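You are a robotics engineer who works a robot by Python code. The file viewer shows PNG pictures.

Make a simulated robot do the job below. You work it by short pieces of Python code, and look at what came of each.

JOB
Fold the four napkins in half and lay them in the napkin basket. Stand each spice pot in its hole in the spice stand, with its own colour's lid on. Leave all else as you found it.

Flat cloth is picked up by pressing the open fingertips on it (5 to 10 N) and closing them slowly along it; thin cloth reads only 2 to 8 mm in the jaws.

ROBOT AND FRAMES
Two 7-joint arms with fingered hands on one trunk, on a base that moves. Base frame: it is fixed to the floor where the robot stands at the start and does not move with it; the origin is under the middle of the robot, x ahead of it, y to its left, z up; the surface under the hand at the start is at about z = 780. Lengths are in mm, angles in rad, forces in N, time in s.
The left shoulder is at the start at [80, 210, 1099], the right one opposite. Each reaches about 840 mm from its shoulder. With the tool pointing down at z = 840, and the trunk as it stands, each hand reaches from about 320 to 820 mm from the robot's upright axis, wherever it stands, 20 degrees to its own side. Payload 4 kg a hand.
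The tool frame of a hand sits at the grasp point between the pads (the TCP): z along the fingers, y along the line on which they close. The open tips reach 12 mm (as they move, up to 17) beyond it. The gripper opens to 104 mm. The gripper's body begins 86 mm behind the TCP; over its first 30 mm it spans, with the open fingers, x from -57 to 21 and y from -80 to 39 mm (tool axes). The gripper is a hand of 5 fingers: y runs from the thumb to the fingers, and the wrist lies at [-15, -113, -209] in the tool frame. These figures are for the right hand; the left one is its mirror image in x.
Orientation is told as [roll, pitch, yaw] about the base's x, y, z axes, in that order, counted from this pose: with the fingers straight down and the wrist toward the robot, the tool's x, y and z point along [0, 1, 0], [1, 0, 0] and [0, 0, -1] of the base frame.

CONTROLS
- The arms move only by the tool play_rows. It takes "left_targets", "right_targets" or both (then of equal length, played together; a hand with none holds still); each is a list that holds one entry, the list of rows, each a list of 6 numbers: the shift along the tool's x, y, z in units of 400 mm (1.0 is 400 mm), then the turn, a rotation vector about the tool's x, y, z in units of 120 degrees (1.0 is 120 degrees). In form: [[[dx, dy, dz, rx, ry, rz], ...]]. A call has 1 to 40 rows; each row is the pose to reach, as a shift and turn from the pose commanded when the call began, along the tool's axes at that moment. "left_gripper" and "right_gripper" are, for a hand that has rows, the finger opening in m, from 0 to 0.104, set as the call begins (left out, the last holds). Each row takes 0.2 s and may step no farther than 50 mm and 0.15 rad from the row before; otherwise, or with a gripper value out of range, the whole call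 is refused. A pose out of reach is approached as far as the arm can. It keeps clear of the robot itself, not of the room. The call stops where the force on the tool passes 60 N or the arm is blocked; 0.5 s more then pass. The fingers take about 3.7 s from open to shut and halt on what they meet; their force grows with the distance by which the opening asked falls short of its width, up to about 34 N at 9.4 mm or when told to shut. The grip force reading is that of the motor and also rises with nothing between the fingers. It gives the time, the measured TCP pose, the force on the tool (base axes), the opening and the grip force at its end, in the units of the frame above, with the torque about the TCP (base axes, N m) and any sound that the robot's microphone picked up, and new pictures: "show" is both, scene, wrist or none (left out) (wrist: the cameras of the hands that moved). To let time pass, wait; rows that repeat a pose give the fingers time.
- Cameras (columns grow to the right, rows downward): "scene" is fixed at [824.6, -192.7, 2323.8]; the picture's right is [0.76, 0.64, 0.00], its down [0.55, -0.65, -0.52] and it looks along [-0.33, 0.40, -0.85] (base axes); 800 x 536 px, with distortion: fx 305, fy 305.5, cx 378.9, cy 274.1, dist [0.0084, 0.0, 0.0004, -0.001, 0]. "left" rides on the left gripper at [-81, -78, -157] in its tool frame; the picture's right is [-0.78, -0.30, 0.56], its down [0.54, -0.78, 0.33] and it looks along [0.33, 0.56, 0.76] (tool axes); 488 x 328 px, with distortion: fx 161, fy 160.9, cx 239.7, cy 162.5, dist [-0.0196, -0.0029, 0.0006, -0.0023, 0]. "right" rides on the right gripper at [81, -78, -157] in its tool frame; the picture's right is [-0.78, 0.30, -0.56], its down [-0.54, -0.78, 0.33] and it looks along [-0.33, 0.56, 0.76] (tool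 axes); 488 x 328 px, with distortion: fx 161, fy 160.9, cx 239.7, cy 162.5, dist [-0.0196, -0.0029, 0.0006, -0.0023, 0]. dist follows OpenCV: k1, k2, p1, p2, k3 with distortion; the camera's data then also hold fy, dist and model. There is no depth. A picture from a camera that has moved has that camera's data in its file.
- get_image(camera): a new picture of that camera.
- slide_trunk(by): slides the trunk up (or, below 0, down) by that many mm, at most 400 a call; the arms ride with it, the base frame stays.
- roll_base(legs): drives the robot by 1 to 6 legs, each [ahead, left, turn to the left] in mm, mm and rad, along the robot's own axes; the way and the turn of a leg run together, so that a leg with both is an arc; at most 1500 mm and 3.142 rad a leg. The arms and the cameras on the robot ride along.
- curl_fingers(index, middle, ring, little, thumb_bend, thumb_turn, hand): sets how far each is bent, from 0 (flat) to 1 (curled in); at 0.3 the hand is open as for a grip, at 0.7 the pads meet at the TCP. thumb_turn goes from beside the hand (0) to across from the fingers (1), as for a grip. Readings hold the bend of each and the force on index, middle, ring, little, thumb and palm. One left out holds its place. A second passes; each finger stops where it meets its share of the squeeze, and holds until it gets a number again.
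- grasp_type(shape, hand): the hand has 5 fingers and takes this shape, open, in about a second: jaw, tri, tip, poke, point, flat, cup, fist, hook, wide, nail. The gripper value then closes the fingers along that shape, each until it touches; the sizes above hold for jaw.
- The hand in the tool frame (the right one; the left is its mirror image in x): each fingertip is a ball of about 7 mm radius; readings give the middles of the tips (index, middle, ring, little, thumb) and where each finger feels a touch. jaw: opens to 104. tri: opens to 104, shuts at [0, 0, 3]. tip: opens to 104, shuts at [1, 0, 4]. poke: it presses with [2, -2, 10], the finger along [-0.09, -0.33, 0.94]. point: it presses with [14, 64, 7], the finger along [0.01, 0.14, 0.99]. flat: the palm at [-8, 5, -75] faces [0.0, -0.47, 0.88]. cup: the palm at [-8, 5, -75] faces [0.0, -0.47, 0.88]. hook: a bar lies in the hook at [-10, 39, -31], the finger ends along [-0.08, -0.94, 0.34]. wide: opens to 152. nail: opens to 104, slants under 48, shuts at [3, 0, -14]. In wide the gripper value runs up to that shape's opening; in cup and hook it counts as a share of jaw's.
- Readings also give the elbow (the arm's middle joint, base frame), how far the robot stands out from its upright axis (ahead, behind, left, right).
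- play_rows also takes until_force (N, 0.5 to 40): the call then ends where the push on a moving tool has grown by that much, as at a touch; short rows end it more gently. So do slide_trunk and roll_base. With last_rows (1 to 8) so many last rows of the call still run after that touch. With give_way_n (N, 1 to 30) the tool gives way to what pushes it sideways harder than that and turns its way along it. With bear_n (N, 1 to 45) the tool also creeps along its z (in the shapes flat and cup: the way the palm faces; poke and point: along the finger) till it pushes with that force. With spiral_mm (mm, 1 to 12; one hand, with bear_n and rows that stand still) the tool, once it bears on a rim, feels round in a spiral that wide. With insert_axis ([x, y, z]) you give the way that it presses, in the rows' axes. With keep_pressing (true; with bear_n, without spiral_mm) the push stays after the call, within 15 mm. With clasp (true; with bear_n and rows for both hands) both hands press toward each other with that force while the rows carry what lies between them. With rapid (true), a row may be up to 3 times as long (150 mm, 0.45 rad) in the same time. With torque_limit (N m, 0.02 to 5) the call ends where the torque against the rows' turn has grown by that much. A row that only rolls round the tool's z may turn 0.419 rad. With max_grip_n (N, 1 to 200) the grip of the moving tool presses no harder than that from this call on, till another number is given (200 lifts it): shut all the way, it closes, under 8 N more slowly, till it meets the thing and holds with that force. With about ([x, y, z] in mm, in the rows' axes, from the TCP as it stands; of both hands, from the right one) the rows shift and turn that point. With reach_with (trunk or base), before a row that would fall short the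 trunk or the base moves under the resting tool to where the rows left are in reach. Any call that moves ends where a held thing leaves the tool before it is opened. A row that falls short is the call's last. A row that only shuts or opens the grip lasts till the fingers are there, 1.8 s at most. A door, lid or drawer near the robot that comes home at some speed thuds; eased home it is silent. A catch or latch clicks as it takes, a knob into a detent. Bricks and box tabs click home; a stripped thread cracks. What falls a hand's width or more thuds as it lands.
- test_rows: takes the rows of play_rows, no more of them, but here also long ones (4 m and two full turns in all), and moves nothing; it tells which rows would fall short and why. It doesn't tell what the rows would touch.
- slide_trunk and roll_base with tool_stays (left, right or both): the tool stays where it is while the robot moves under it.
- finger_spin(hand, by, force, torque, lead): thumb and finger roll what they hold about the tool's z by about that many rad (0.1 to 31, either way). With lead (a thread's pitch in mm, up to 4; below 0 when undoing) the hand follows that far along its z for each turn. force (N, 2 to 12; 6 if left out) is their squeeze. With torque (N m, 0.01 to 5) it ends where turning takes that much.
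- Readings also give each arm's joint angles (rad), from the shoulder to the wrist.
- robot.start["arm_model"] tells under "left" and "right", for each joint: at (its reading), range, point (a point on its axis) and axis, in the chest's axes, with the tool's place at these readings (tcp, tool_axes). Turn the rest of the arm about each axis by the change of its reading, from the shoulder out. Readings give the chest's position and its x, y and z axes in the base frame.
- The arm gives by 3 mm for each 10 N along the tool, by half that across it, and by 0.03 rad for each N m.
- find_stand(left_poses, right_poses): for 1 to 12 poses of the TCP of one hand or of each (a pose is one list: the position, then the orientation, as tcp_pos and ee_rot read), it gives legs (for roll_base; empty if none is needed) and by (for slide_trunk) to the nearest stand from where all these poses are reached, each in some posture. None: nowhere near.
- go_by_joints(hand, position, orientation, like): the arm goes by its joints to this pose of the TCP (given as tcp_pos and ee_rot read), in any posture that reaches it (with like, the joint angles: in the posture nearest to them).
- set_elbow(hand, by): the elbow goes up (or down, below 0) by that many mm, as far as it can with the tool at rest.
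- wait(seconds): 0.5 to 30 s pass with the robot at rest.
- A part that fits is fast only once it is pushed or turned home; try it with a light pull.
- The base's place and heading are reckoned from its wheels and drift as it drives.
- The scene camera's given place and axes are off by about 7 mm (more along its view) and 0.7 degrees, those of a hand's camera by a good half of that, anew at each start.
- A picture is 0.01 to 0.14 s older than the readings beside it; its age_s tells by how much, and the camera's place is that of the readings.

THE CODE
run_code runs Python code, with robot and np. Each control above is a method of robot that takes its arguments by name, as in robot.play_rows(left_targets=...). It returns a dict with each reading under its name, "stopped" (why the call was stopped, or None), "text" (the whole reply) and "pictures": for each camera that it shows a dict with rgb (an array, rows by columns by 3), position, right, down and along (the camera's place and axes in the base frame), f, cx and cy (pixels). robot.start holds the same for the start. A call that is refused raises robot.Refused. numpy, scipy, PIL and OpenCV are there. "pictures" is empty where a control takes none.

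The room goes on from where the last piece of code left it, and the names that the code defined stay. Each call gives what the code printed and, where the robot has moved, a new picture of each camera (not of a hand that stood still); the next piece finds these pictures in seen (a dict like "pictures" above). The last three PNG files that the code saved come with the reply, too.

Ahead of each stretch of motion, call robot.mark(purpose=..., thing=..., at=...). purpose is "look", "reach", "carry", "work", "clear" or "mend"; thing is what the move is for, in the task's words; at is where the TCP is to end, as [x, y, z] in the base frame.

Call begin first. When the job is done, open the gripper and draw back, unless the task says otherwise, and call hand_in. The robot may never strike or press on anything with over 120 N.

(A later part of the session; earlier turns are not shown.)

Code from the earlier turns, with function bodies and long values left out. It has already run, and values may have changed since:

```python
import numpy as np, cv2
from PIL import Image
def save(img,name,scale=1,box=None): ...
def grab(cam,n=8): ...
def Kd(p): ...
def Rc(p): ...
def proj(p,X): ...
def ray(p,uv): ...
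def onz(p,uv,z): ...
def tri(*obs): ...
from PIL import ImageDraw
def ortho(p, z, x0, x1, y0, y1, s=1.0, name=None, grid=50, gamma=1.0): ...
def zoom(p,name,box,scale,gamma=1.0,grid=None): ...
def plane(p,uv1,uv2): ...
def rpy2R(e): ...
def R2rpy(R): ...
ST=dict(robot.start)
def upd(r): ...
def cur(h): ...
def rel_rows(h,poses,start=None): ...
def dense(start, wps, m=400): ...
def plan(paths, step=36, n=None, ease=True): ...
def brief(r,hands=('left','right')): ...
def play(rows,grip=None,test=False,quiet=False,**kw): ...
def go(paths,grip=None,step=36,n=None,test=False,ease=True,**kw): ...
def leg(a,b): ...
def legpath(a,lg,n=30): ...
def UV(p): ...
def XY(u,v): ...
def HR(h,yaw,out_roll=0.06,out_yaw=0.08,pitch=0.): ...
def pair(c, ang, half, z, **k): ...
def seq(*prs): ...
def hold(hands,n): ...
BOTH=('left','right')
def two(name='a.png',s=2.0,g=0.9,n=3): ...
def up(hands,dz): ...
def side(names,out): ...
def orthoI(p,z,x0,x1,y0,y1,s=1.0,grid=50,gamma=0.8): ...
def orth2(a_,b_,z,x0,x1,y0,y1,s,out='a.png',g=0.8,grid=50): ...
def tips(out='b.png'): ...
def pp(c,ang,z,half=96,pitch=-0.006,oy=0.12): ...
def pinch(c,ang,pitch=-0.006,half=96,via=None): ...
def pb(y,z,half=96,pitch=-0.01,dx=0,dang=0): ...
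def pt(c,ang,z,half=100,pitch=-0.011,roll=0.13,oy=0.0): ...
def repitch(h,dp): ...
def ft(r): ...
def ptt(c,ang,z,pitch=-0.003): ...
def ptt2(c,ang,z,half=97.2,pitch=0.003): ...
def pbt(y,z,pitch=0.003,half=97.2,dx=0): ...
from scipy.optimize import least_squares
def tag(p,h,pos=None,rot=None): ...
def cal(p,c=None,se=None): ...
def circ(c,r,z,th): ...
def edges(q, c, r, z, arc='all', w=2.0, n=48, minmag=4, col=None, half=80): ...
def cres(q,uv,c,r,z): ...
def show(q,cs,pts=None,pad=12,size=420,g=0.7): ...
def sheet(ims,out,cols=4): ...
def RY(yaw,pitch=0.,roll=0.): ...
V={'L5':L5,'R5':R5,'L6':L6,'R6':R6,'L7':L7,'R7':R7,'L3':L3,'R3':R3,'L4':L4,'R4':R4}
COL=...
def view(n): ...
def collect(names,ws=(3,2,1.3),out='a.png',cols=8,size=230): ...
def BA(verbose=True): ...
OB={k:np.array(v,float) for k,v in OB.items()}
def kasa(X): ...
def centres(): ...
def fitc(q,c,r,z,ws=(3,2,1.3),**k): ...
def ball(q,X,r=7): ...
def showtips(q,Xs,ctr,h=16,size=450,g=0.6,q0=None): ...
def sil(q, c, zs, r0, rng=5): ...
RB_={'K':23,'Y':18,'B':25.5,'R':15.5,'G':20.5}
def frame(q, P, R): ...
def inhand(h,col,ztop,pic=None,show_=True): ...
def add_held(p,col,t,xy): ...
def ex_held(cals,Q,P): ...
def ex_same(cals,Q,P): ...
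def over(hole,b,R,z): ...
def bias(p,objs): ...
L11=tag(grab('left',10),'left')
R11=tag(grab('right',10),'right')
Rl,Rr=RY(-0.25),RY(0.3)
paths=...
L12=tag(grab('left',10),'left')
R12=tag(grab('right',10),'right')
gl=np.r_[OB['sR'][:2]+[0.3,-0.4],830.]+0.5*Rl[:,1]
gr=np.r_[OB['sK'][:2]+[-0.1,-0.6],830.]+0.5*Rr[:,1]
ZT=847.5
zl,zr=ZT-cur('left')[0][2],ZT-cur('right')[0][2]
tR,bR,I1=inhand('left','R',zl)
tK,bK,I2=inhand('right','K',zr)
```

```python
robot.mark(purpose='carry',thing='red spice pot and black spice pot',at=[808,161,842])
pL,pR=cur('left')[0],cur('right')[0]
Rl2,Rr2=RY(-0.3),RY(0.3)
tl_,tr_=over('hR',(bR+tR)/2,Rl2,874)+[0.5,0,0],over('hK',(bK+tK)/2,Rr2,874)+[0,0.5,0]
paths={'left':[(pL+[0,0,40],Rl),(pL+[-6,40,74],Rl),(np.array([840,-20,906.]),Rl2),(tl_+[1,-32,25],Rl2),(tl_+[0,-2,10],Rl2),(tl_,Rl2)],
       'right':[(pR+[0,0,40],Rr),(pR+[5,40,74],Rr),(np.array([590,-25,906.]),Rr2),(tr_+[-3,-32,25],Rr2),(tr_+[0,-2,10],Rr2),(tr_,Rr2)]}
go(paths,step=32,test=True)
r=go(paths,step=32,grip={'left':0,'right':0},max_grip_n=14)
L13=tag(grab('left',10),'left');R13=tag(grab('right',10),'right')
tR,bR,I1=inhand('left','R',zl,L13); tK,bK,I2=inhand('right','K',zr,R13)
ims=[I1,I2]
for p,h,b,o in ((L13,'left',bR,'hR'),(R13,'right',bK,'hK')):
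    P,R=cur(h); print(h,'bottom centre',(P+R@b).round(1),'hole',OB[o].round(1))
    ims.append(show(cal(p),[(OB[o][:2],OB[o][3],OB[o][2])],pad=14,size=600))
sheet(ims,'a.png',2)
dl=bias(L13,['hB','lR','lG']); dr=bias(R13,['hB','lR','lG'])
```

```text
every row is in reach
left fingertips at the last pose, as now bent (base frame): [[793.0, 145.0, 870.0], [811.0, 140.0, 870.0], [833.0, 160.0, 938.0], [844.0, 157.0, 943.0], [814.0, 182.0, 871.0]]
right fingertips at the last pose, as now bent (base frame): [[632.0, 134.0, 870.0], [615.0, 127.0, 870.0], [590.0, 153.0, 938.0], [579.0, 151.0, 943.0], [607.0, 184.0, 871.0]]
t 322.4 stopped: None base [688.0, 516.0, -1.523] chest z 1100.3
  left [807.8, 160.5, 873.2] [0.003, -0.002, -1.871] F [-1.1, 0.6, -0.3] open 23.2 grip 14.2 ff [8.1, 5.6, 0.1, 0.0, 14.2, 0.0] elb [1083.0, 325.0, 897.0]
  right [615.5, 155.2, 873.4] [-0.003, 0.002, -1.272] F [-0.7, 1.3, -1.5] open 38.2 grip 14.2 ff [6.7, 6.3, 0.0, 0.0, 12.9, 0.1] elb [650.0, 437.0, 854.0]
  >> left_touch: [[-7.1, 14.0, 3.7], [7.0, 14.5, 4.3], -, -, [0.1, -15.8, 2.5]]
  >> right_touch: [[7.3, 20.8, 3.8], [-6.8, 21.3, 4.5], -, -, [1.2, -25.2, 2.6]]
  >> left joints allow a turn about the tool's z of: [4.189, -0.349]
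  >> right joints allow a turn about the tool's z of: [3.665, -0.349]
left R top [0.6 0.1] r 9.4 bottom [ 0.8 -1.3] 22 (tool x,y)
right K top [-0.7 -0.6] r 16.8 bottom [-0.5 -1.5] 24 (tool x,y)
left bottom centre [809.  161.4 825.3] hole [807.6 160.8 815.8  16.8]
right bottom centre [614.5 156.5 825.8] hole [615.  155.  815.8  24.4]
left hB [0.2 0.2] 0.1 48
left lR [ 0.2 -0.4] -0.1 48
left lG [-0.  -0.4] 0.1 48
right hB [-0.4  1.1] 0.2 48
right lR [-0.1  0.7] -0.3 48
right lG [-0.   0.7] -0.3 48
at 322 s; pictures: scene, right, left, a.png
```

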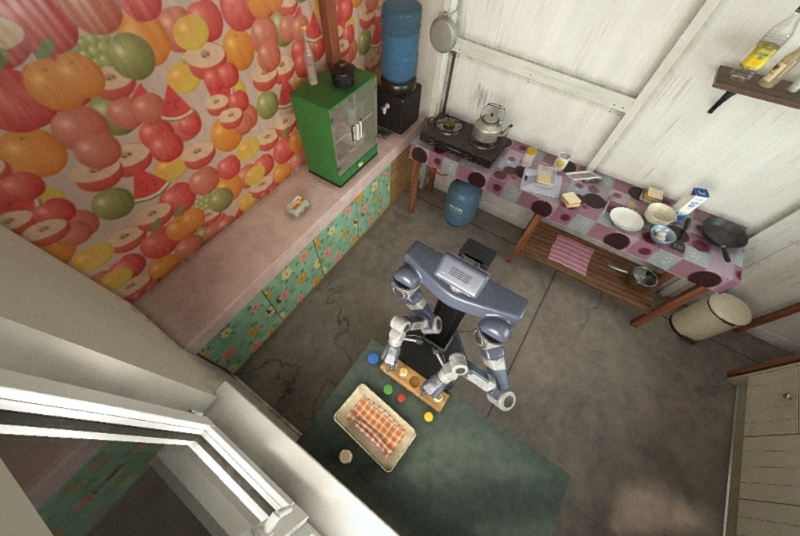

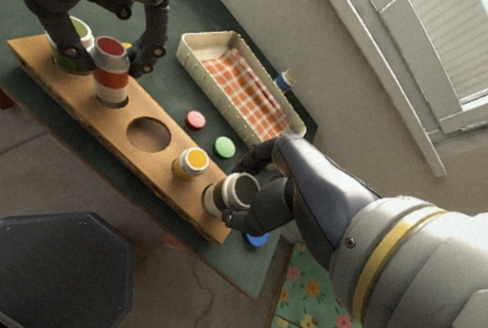

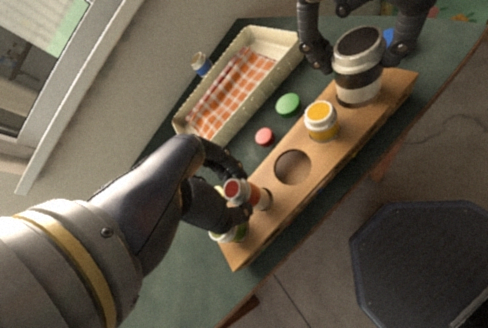

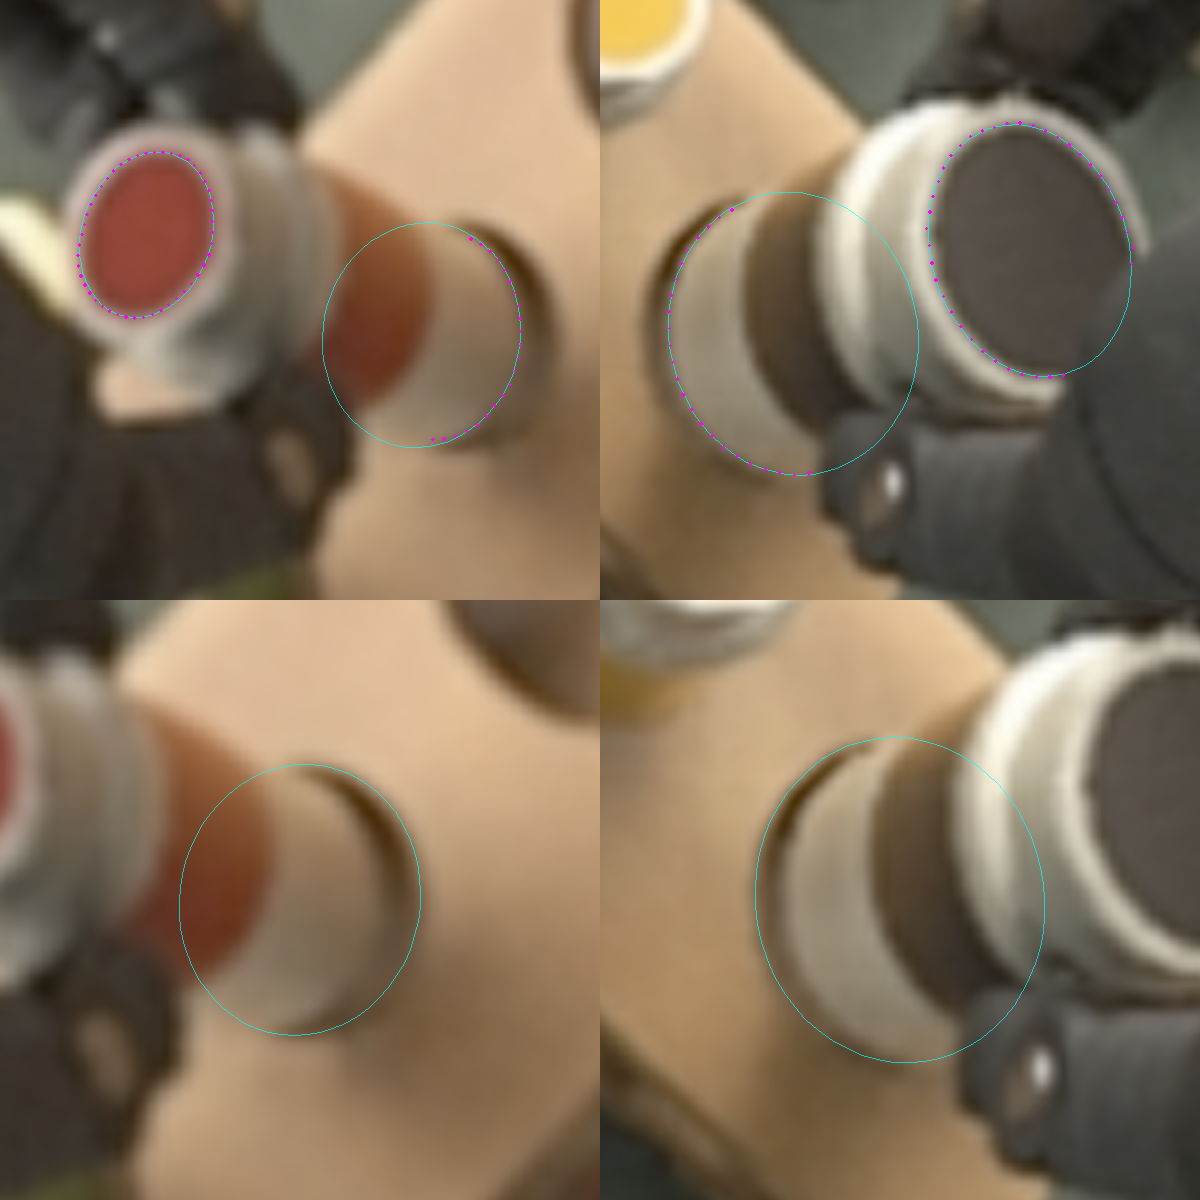

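```python
tl_=over('hR',(bR+tR)/2,Rl2,0)+[0.1,0,0]; tr_=over('hK',(bK+tK)/2,Rr2,0)+[-0.2,0.8,0]
print(tl_,tr_)
zs=[868,863,858,853,848,844.5,842.5,841,840]
r=play({'left':[(tl_+[0,0,z],Rl2) for z in zs],'right':[(tr_+[0,0,z],Rr2) for z in zs]},until_force=6)
pl,pr=tips()
```

```text
[806.875 160.364   0.   ] [615.612 154.955   0.   ]
t 325.0 stopped: stopped in row 9 (left hand): the force on the tool changed by as much as was asked; the commanded pose now lies on the row's line, as far along as the tool got base [688.0, 516.0, -1.523] chest z 1100.3
  left [806.6, 160.5, 842.0] [-0.003, 0.003, -1.871] F [0.3, 0.1, 0.9] open 24.1 grip 13.6 ff [8.8, 7.6, 0.0, 0.1, 14.5, 0.1] elb [1083.0, 358.0, 881.0]
  right [615.6, 154.4, 841.5] [-0.003, 0.002, -1.274] F [0.8, 1.8, -1.5] open 37.9 grip 14.2 ff [6.9, 6.2, 0.1, 0.1, 13.0, 0.1] elb [611.0, 462.0, 833.0]
  >> left_touch: [[-5.9, 14.3, 3.6], [5.4, 13.3, 3.6], -, -, [0.4, -16.5, 2.7]]
  >> right_touch: [[6.9, 21.1, 3.5], [-7.1, 21.0, 4.0], -, -, [0.8, -25.2, 3.0]]
  >> left joints allow a turn about the tool's z of: [4.189, -0.524]
  >> right joints allow a turn about the tool's z of: [3.84, -0.524]
  >> stopped in row 9 (left hand): the force on the tool changed by as much as was asked; the commanded pose now lies on the row's line, as far along as the tool got
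at 325 s; pictures: scene, right, left, b.png
```

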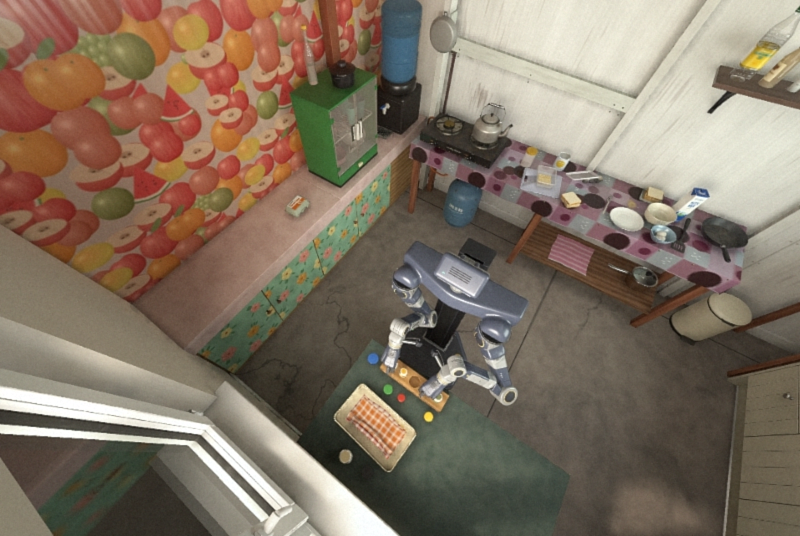

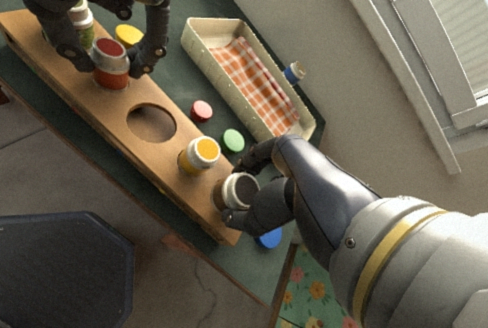

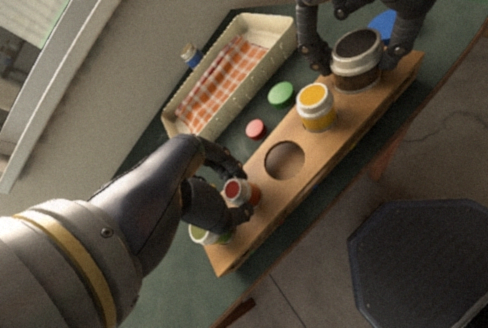

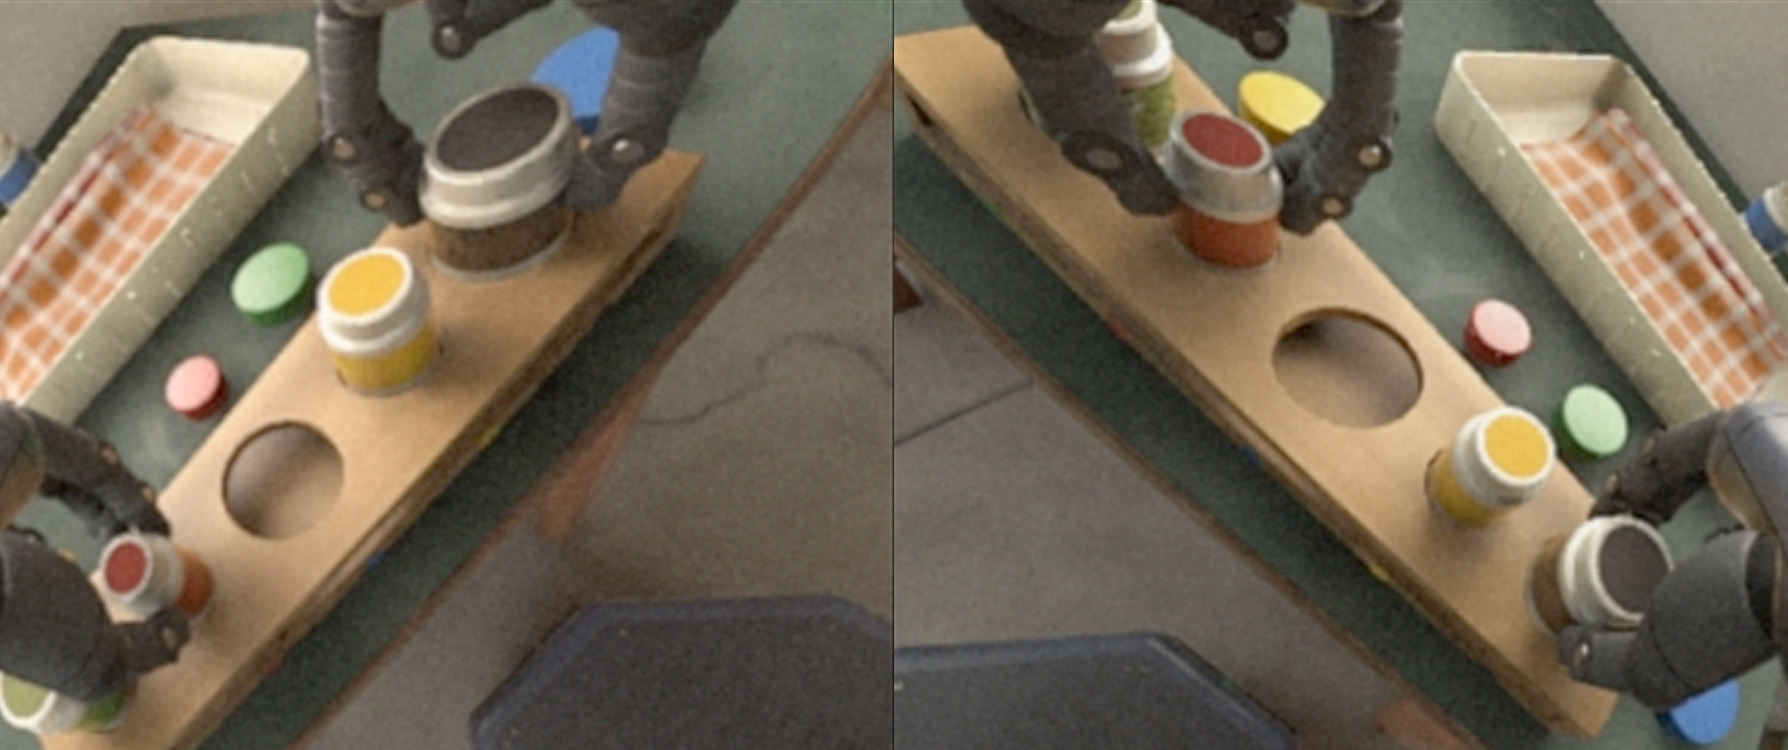

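```python
L14=tag(grab('left',8),'left');R14=tag(grab('right',8),'right')
def sideview(q,h,x=0,s=5,ys=(-90,90),zs=(-110,30)):
    P,R=cur(h); yy=np.arange(ys[0],ys[1],1/s); zz=np.arange(zs[0],zs[1],1/s); Y,Z=np.meshgrid(yy,zz)
    X=P+np.stack([np.full_like(Y,x),Y,Z],-1)@R.T; uv=proj(q,X).astype(np.float32)
    im=cv2.remap(q['f32'],uv[...,0],uv[...,1],cv2.INTER_CUBIC); I=Image.fromarray((np.clip(im/255,0,1)**0.6*255).astype(np.uint8)); d=ImageDraw.Draw(I,'RGBA')
    for y in range(-80,90,20): d.line([((y-ys[0])*s,0),((y-ys[0])*s,I.height)],fill=(0,255,255,70)); d.text(((y-ys[0])*s+2,2),str(y))
    for z in range(-100,30,20): d.line([(0,(z-zs[0])*s),(I.width,(z-zs[0])*s)],fill=(0,255,255,70)); d.text((2,(z-zs[0])*s+2),str(z))
    return I
sheet([sideview(cal(L14),'right'),sideview(cal(R14),'left')],'a.png')
print(ST['left_fingertips'],ST['right_fingertips'],ST['stands out'])
def reach(h,pos,R):
    a={h+'_targets':[rel_rows(h,[(np.array(pos)+[0,0,50],R),(np.array(pos,float),R)])]}
    return robot.test_rows(**a)['text'].split('\n')[0][:130]
for p_ in (-0.08,-0.12): print('blue',p_,reach('right',np.r_[OB['sB'][:2],830],RY(0.25,p_)))
for y_,p_,ro in ((-0.15,0,0),(-0.15,-0.04,0),(-0.6,0,0),(-0.6,-0.05,0.15),(-0.6,-0.05,-0.15),(-0.85,0,0.25),(-0.85,0,-0.25)): print('blacklid',y_,p_,ro,reach('left',np.r_[OB['lK'][:2],793],RY(y_,p_,ro)))
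```

```text
[[-9.4, 17.6, 4.2], [8.2, 17.0, 3.1], [24.2, -3.9, -65.2], [36.7, -5.1, -69.4], [-0.2, -22.1, 2.6]] [[9.6, 24.4, 3.9], [-8.7, 25.2, 3.5], [-25.4, -4.2, -65.1], [-35.9, -6.6, -71.0], [-1.1, -30.2, 2.4]] [420.0, 270.0, 460.0, 280.0]
blue -0.08 every row is in reach
blue -0.12 every row is in reach
blacklid -0.15 0 0 left hand would fall short: row 2 (row 2: joint 4 at its end (1 is at the shoulder); short by 50.0 mm and 0.0 rad; the last pose i
blacklid -0.15 -0.04 0 every row is in reach
blacklid -0.6 0 0 left hand would fall short: row 1, 2 (row 1: joint 4 at its end (1 is at the shoulder); short by 23.0 mm and 0.017 rad; no clear p
blacklid -0.6 -0.05 0.15 left hand would fall short: row 2 (row 2: joint 4 at its end (1 is at the shoulder); short by 20.0 mm and 0.0 rad; the last pose i
blacklid -0.6 -0.05 -0.15 left hand would fall short: row 1, 2 (row 1: joint 4 at its end (1 is at the shoulder); short by 30.0 mm and 0.017 rad; no clear p
blacklid -0.85 0 0.25 left hand would fall short: row 1, 2 (row 1: joint 4 at its end (1 is at the shoulder); short by 7.0 mm and 0.017 rad; no clear po
blacklid -0.85 0 -0.25 left hand would fall short: row 1, 2 (row 1: joint 4 at its end (1 is at the shoulder); short by 68.0 mm and 0.105 rad; no clear p
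at 325 s; pictures: scene, a.png
```

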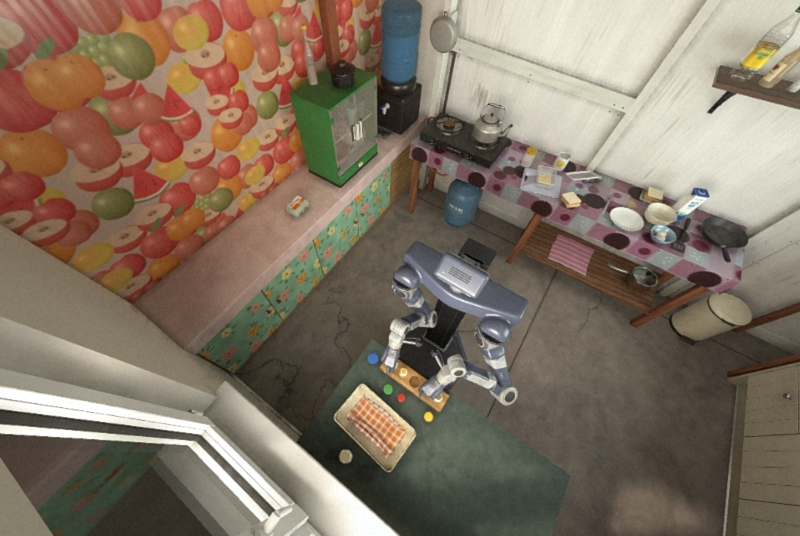

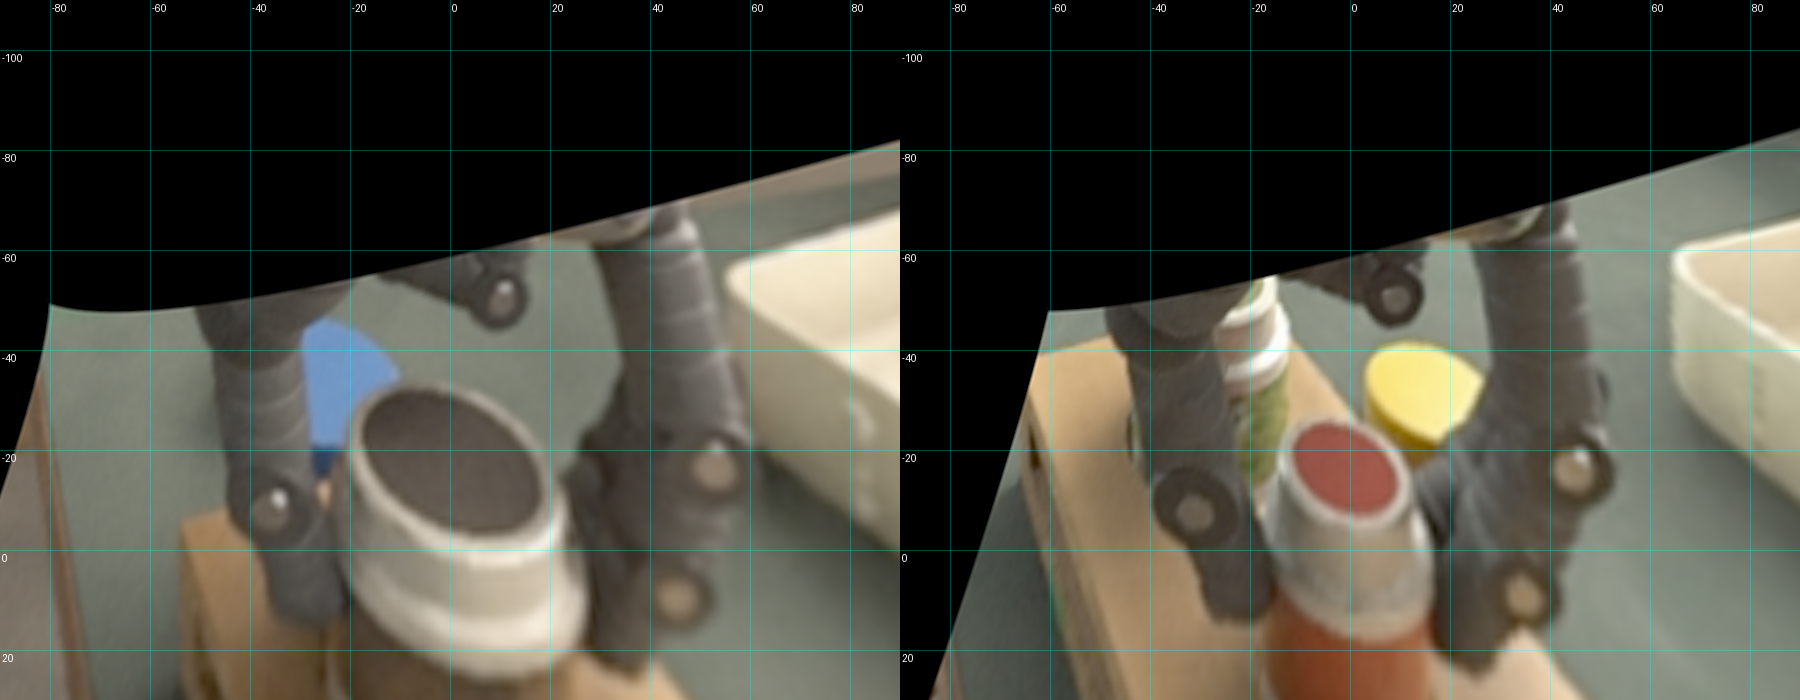

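```python
robot.mark(purpose='clear',thing='red spice pot and black spice pot',at=[807,155,895])
r=play(hold(BOTH,3),grip={'left':46,'right':60},quiet=True)
r=go({h:[(cur(h)[0]+[0,0,28],cur(h)[1]),(cur(h)[0]+[0,-5,50],cur(h)[1])] for h in BOTH},n=4,quiet=True)
L15=tag(grab('left',10),'left');R15=tag(grab('right',10),'right')
robot.mark(purpose='reach',thing='blue spice pot and yellow lid',at=[686,-273,829])
Rr=RY(0.25,-0.08); Rl=RY(-0.8)
gr=np.r_[OB['sB'][:2]+[-0.2,-0.8],873.]; gl=np.r_[OB['lY'][:2],840.]
paths={'left':[(np.array([845,105,900.]),RY(-0.5)),(gl+[-4,2,40],RY(-0.76)),(gl,Rl)],'right':[(np.array([635,40,905.]),RY(0.28,-0.02)),(gr+[-6,45,26],Rr),(gr,Rr)]}
go({h:w+[(w[-1][0]-[0,0,47],w[-1][1])] for h,w in paths.items()},test=True)
r=go(paths,grip={'left':51,'right':64},step=36)
L16=tag(grab('left',10),'left');R16=tag(grab('right',10),'right')
dl=bias(L16,['lY','lR']);dr=bias(R16,['sB','lK'])
side([zoom(L16,None,(150,30,448,280),3,0.7),zoom(R16,None,(40,30,338,280),3,0.7)],'b.png')
```

```text
right hand would fall short: row 16 (row 16: joint 4 at its end (1 is at the shoulder); short by 12.0 mm and 0.0 rad; the last pose is in reach with the trunk moved by -50.0 mm; with reach_with the robot looks for a place from which the rows are in reach)
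left fingertips at the last pose, as now bent (base frame): [[854.0, 62.0, 789.0], [867.0, 49.0, 789.0], [904.0, 63.0, 849.0], [913.0, 56.0, 855.0], [904.0, 98.0, 790.0]]
right fingertips at the last pose, as now bent (base frame): [[704.0, -308.0, 826.0], [687.0, -312.0, 826.0], [659.0, -269.0, 881.0], [648.0, -270.0, 888.0], [677.0, -237.0, 821.0]]
t 332.0 stopped: None base [688.0, 516.0, -1.523] chest z 1100.8
  left [881.4, 76.5, 839.8] [0.004, 0.002, -2.365] F [0.3, 0.2, 1.2] open 49.8 grip 0.1 ff [0.1, 0.1, 0.0, 0.1, 0.1, 0.0] elb [1104.0, 369.0, 896.0]
  right [686.5, -273.7, 874.3] [0.0, -0.082, -1.321] F [-2.6, 0.6, -1.1] open 63.8 grip 0.1 ff [0.0, 0.0, 0.0, 0.0, 0.0, 0.0] elb [584.0, 147.0, 1061.0]
  >> left joints allow a turn about the tool's z of: [2.967, -1.396]
  >> right joints allow a turn about the tool's z of: [0.175, 0.0]
left lY [-0.2 -0.4] -0.3 48
left lR [ 0.1 -0.8] 0.3 48
right sB [-0.6 -0.6] 1.3 45
right lK [ 0.2 -0.5] -0.1 48
at 332 s; pictures: scene, right, left, b.png
```

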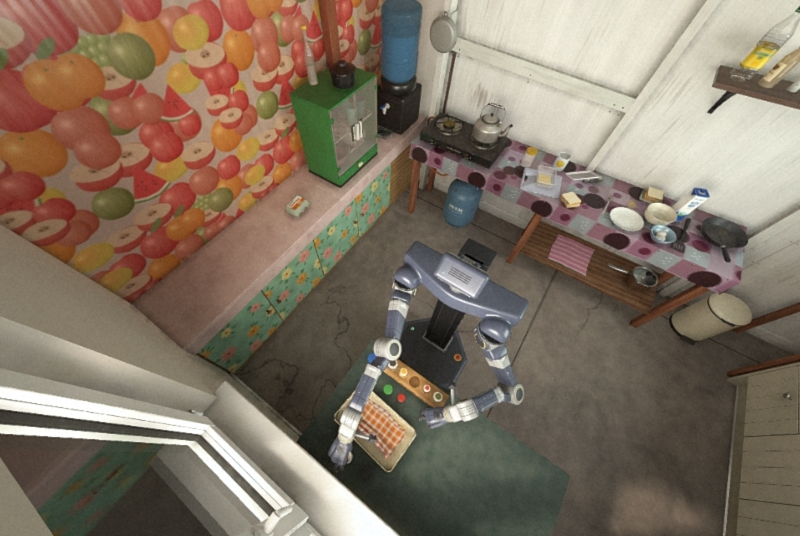

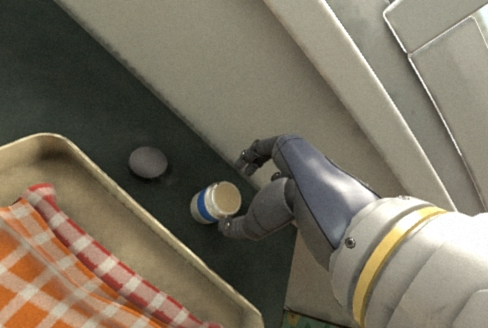

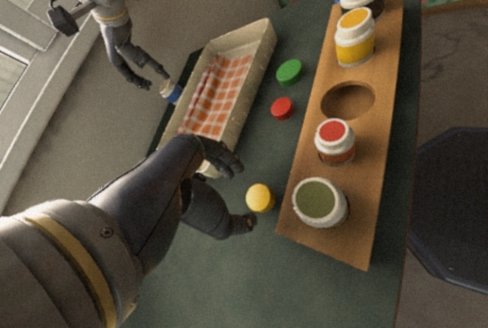

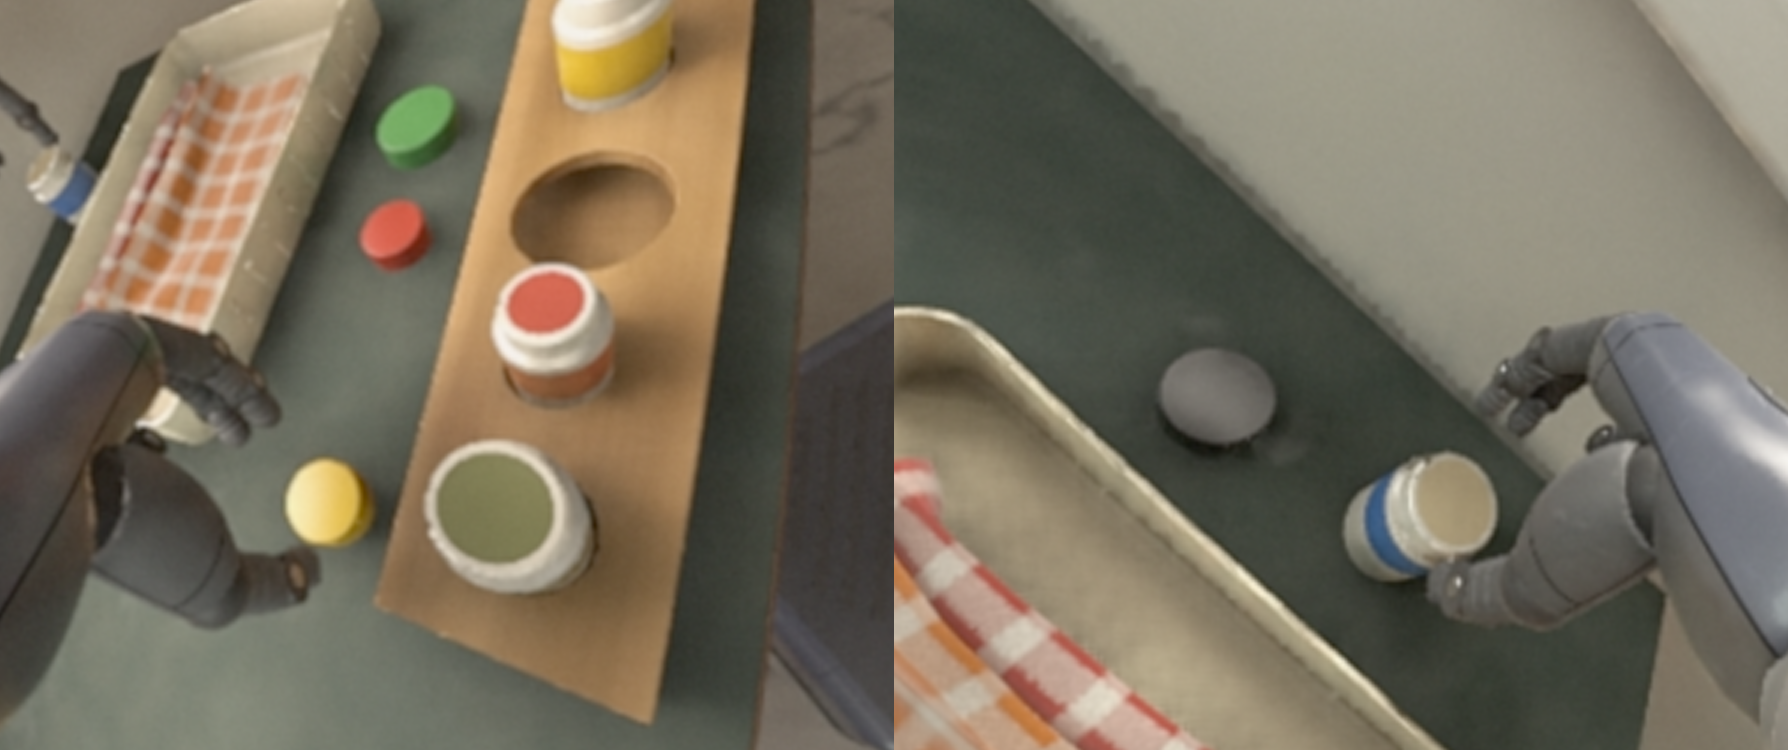

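```python
Rr=RY(0.25,-0.11)
cB=OB['sB'][:2]+[-0.5,-0.6]; cl=OB['lY'][:2]+[-0.2,-0.4]
gr=np.r_[cB,825.5]-Rr@np.array([0,-0.6,3.3]); gl=np.r_[cl,792.8]+0.5*Rl[:,1]
paths={'left':[(gl+[0,0,22],Rl),(gl,Rl)],'right':[(gr+[0,0,22],Rr),(gr,Rr)]}
t=go(paths,n=6,test=True)
if t['text'].startswith('every'):
    r=go(paths,n=6)
    r=play(hold(BOTH,4),grip={'left':0,'right':0},max_grip_n=7.8)
    print(r['left_fingertips'],r['right_fingertips'])
    L17=tag(grab('left',10),'left');R17=tag(grab('right',10),'right')
    q=cal(R17); c2,r2,E,e=fitc(q,cB,19,ZT,ws=(2,1.3),col=COL['sB']); print('blue top',c2,r2,cB)
    I2=show(q,[(c2,r2,ZT),(cB,25.9,781)],E,size=600)
    q=cal(L17); c3,r3,E,e=fitc(q,cl,19.4,OB['lY'][2],ws=(2,1.3),col=COL['lY']); print('lid',c3,r3,cl)
    I1=show(q,[(c3,r3,OB['lY'][2]),(c3,r3,781)],E,size=600); sheet([I1,I2],'a.png')
```

```text
every row is in reach
left fingertips at the last pose, as now bent (base frame): [[852.0, 60.0, 789.0], [863.0, 46.0, 789.0], [903.0, 62.0, 849.0], [912.0, 55.0, 855.0], [905.0, 98.0, 790.0]]
right fingertips at the last pose, as now bent (base frame): [[704.0, -310.0, 829.0], [688.0, -314.0, 829.0], [658.0, -268.0, 882.0], [647.0, -269.0, 889.0], [676.0, -236.0, 821.0]]
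t 333.5 stopped: None base [688.0, 516.0, -1.523] chest z 1100.9
  left [881.0, 75.3, 792.7] [0.0, 0.002, -2.374] F [-1.0, 1.3, 1.7] open 49.8 grip 0.2 ff [0.0, 0.0, 0.0, 0.1, 0.0, 0.0] elb [1087.0, 392.0, 873.0]
  right [686.0, -274.0, 828.2] [0.002, -0.108, -1.32] F [-0.9, 2.2, -0.6] open 63.8 grip 0.0 ff [0.0, 0.0, 0.1, 0.0, 0.0, 0.1] elb [584.1, 153.0, 1035.0]
  >> left joints allow a turn about the tool's z of: [2.967, -1.571]
  >> right joints allow a turn about the tool's z of: [0.349, -0.175]
t 335.8 stopped: None base [688.0, 516.0, -1.523] chest z 1100.9
  left [881.1, 75.4, 793.0] [0.0, 0.002, -2.374] F [-1.1, 1.2, 1.7] open 30.7 grip 7.4 ff [3.7, 2.4, 0.0, 0.0, 6.1, 0.0] elb [1087.0, 392.0, 873.0]
  right [685.6, -273.7, 828.8] [0.002, -0.108, -1.321] F [-0.8, 1.4, -0.7] open 44.8 grip 8.0 ff [4.3, 4.1, 0.0, 0.0, 7.6, 0.0] elb [585.0, 153.0, 1034.0]
  >> left_mean force: [-1.07, 1.28, 1.77]
  >> left_touch: [[-7.5, 18.2, 4.1], [6.8, 17.5, 2.5], -, -, [-0.7, -18.3, 1.9]]
  >> right_mean force: [-0.69, 1.76, -0.61]
  >> right_touch: [[8.0, 23.7, 3.0], [-6.7, 24.1, 4.0], -, -, [-0.4, -27.4, 4.3]]
  >> left joints allow a turn about the tool's z of: [2.967, -1.571]
  >> right joints allow a turn about the tool's z of: [0.349, -0.175]
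[[-9.0, 22.6, 4.1], [8.8, 22.1, 4.5], [25.0, -6.0, -65.5], [37.3, -7.2, -70.2], [0.1, -24.2, 3.2]] [[8.8, 29.0, 4.1], [-7.4, 30.2, 4.5], [-25.4, -6.3, -63.4], [-36.2, -5.9, -69.2], [-0.1, -31.5, 2.7]]
blue top [ 684.779 -274.077] 19.330405166127612 [ 685.625 -273.687]
lid [880.091  75.642] 19.0775297716659 [880.961  75.868]
at 336 s; pictures: scene, right, left, a.png
```

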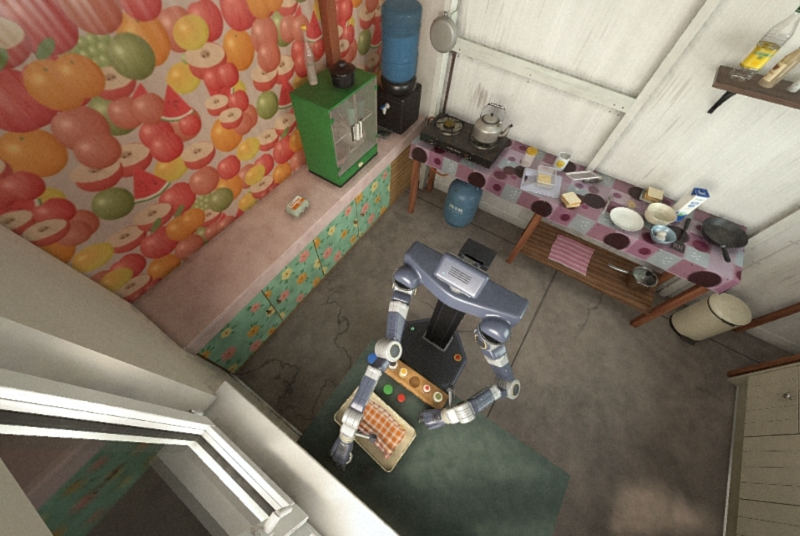

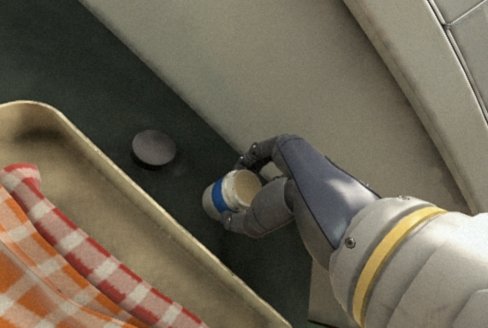

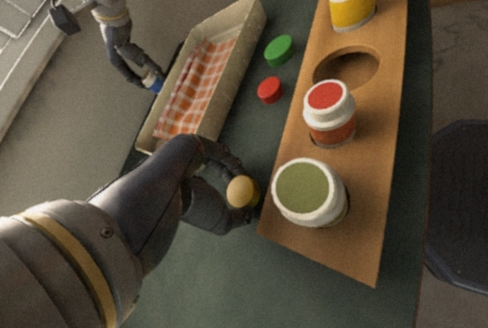

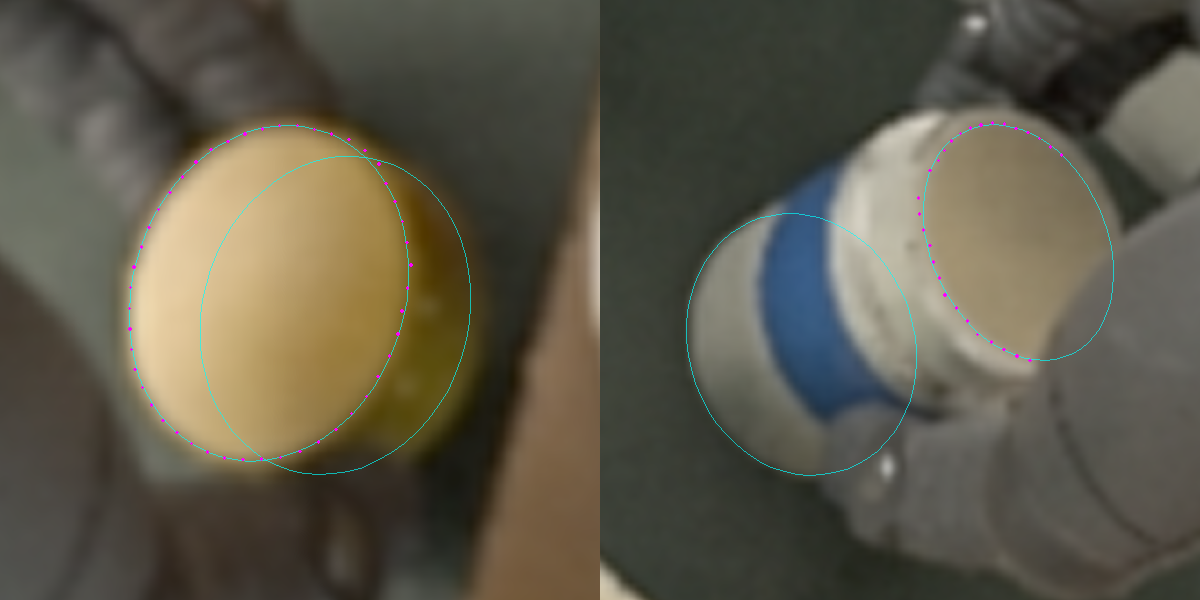

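```python
LIDg={'Y':cur('left')[0][2]}
robot.mark(purpose='carry',thing='blue spice pot',at=[744,159,840])
pR,Rg=cur('right'); off=np.array([685.3,-273.9])-pR[:2]; zg=pR[2]
Rr2=RY(0.25,-0.108)
tr_=np.r_[OB['hB'][:2]+[-0.2,0.9]-off,872.5]
paths={'right':[(pR+[0,0,40],Rr2),(pR+[4,40,74],Rr2),(np.array([722,-30,904.]),Rr2),(tr_+[-2,-34,25],Rr2),(tr_+[0,-2,10],Rr2),(tr_,Rr2)]}
t=go({'right':paths['right']+[(tr_-[0,0,33],Rr2)]},step=32,test=True)
def potnow(h,col,dz,p=None):
    p=p or tag(grab(h,10),h); q=cal(p); P=cur(h)[0]
    ct,rt,E,e=fitc(q,P[:2],OB['s'+col][3]+0.8,ZT+dz,ws=(2.5,1.5),col=COL['s'+col]); zb=780.8+dz; rb=RB_[col]+0.4; cb=ct.copy()
    for w in (2.5,1.5):
        Eb=edges(q,cb,rb,zb,arc='near',w=w,half=75,col=(-1,-1,-1),minmag=2)
        X=onz(q,Eb,zb)[:,:2]; cb=least_squares(lambda c:np.linalg.norm(X-c,axis=1)-rb,cb,loss='soft_l1',f_scale=0.3).x
    print('top',ct.round(1),round(rt,1),'bottom',cb.round(1),'hole',OB['h'+col].round(1))
    return ct,cb,show(q,[(ct,rt,ZT+dz),(cb,rb,zb),(OB['h'+col][:2],OB['h'+col][3],OB['h'+col][2])],np.vstack([E,Eb]),pad=8,size=700),p
if t['text'].startswith('every'):
    r=go(paths,step=32,grip={'right':0},max_grip_n=14)
    ct,cb,I,R18=potnow('right','B',cur('right')[0][2]-zg); dr=bias(R18,['lR','lG'])
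    L18=tag(grab('left',10),'left')
    sheet([I,zoom(L18,None,(270,0,420,150),700/150,0.7).resize((700,700))],'a.png')
```

```text
every row is in reach
right fingertips at the last pose, as now bent (base frame): [[759.0, 133.0, 838.0], [743.0, 129.0, 838.0], [716.0, 166.0, 901.0], [705.0, 164.0, 906.0], [736.0, 190.0, 832.0]]
t 340.7 stopped: None base [688.0, 516.0, -1.523] chest z 1101.1
  right [743.8, 159.5, 871.1] [0.003, -0.106, -1.319] F [-2.2, 1.1, -1.4] open 43.8 grip 14.1 ff [6.4, 6.4, 0.0, 0.0, 13.4, 0.0] elb [615.0, 463.0, 836.0]
  >> left_touch: [[-8.0, 18.5, 4.5], [7.1, 16.7, 3.6], -, -, [-1.1, -18.7, 1.5]]
  >> right_touch: [[8.1, 22.9, 2.3], [-7.0, 24.2, 4.3], -, -, [-0.8, -27.0, 3.0]]
  >> right joints allow a turn about the tool's z of: [2.269, -1.047]
top [742.6 159.2] 19.3 bottom [743.2 158.8] hole [744.3 158.6 815.8  26.7]
right lR [-1.2  0.1] 3.1 23
right lG [-3.8 -0.6] 1.0 21
at 341 s; pictures: scene, right, a.png
```

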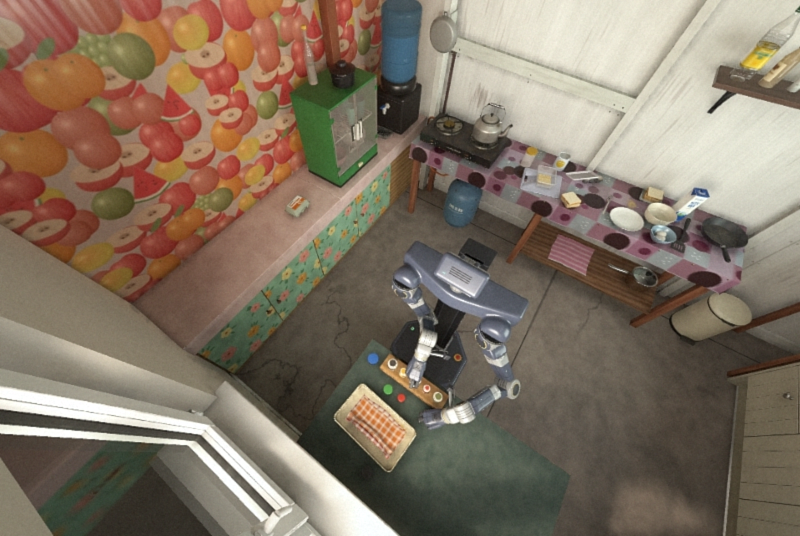

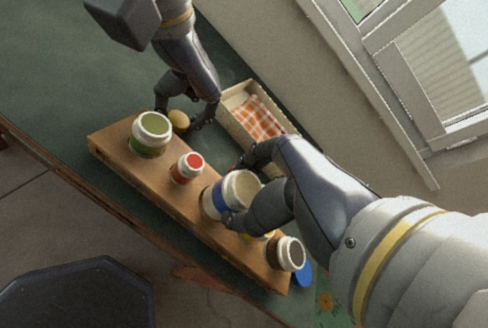

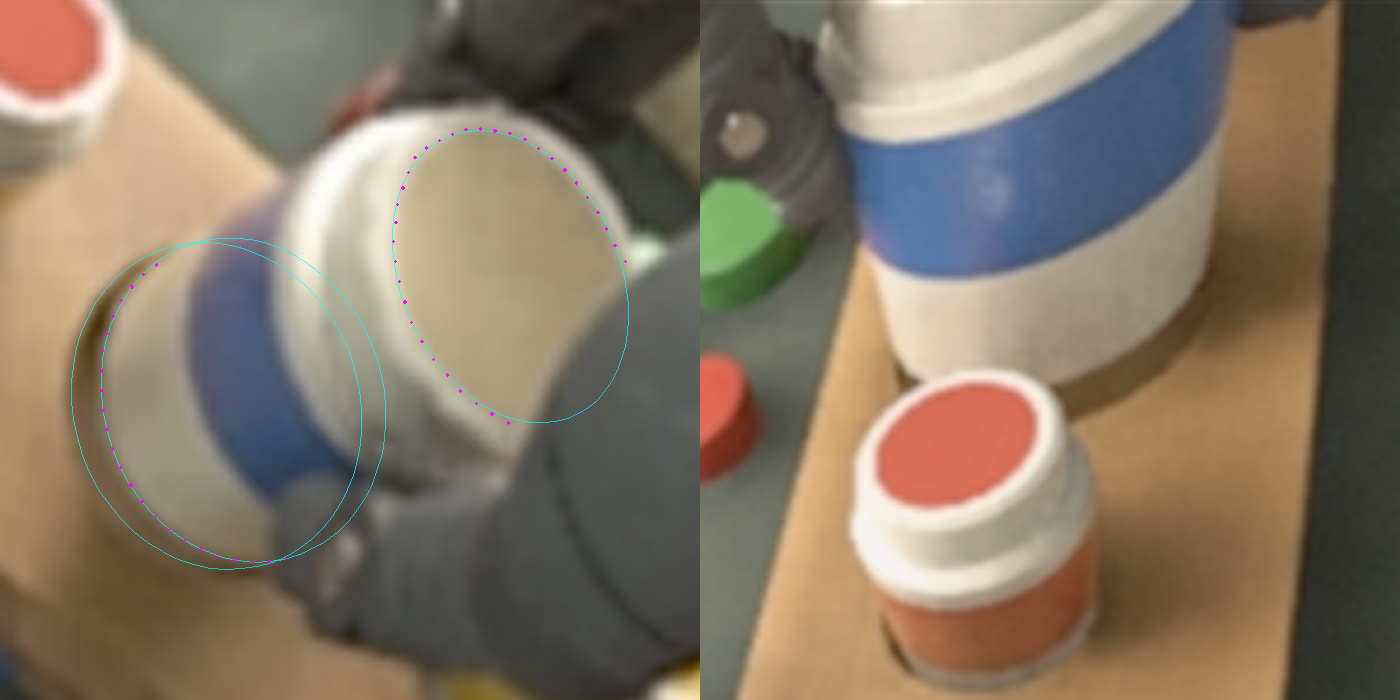

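```python
P=cur('right')[0]; t0=np.r_[P[:2]+[0.9,0.3],0]
zs=[866,861,856,851,846.5,843,841,839.5,838.5]
r=play({'right':[(t0+[0,0,z],Rr2) for z in zs]},until_force=6)
R19=tag(grab('right',8),'right');L19=tag(grab('left',8),'left')
side([zoom(L19,None,(230,0,430,200),4,0.7),zoom(R19,None,(110,90,310,290),4,0.7)],'b.png')
```

```text
t 342.8 stopped: None base [688.0, 516.0, -1.523] chest z 1100.6
  right [744.3, 160.1, 839.9] [-0.005, -0.11, -1.319] F [-0.7, 0.5, 1.0] open 43.8 grip 14.4 ff [7.0, 6.8, 0.1, 0.0, 13.1, 0.0] elb [564.0, 442.0, 813.0]
  >> left_touch: [[-8.6, 18.1, 3.0], [6.9, 17.1, 2.9], -, -, [-1.0, -18.7, 1.5]]
  >> right_touch: [[7.9, 24.3, 2.9], [-7.3, 24.0, 3.0], -, -, [-1.0, -27.0, 3.7]]
  >> right joints allow a turn about the tool's z of: [2.443, -1.396]
at 343 s; pictures: scene, right, b.png
```

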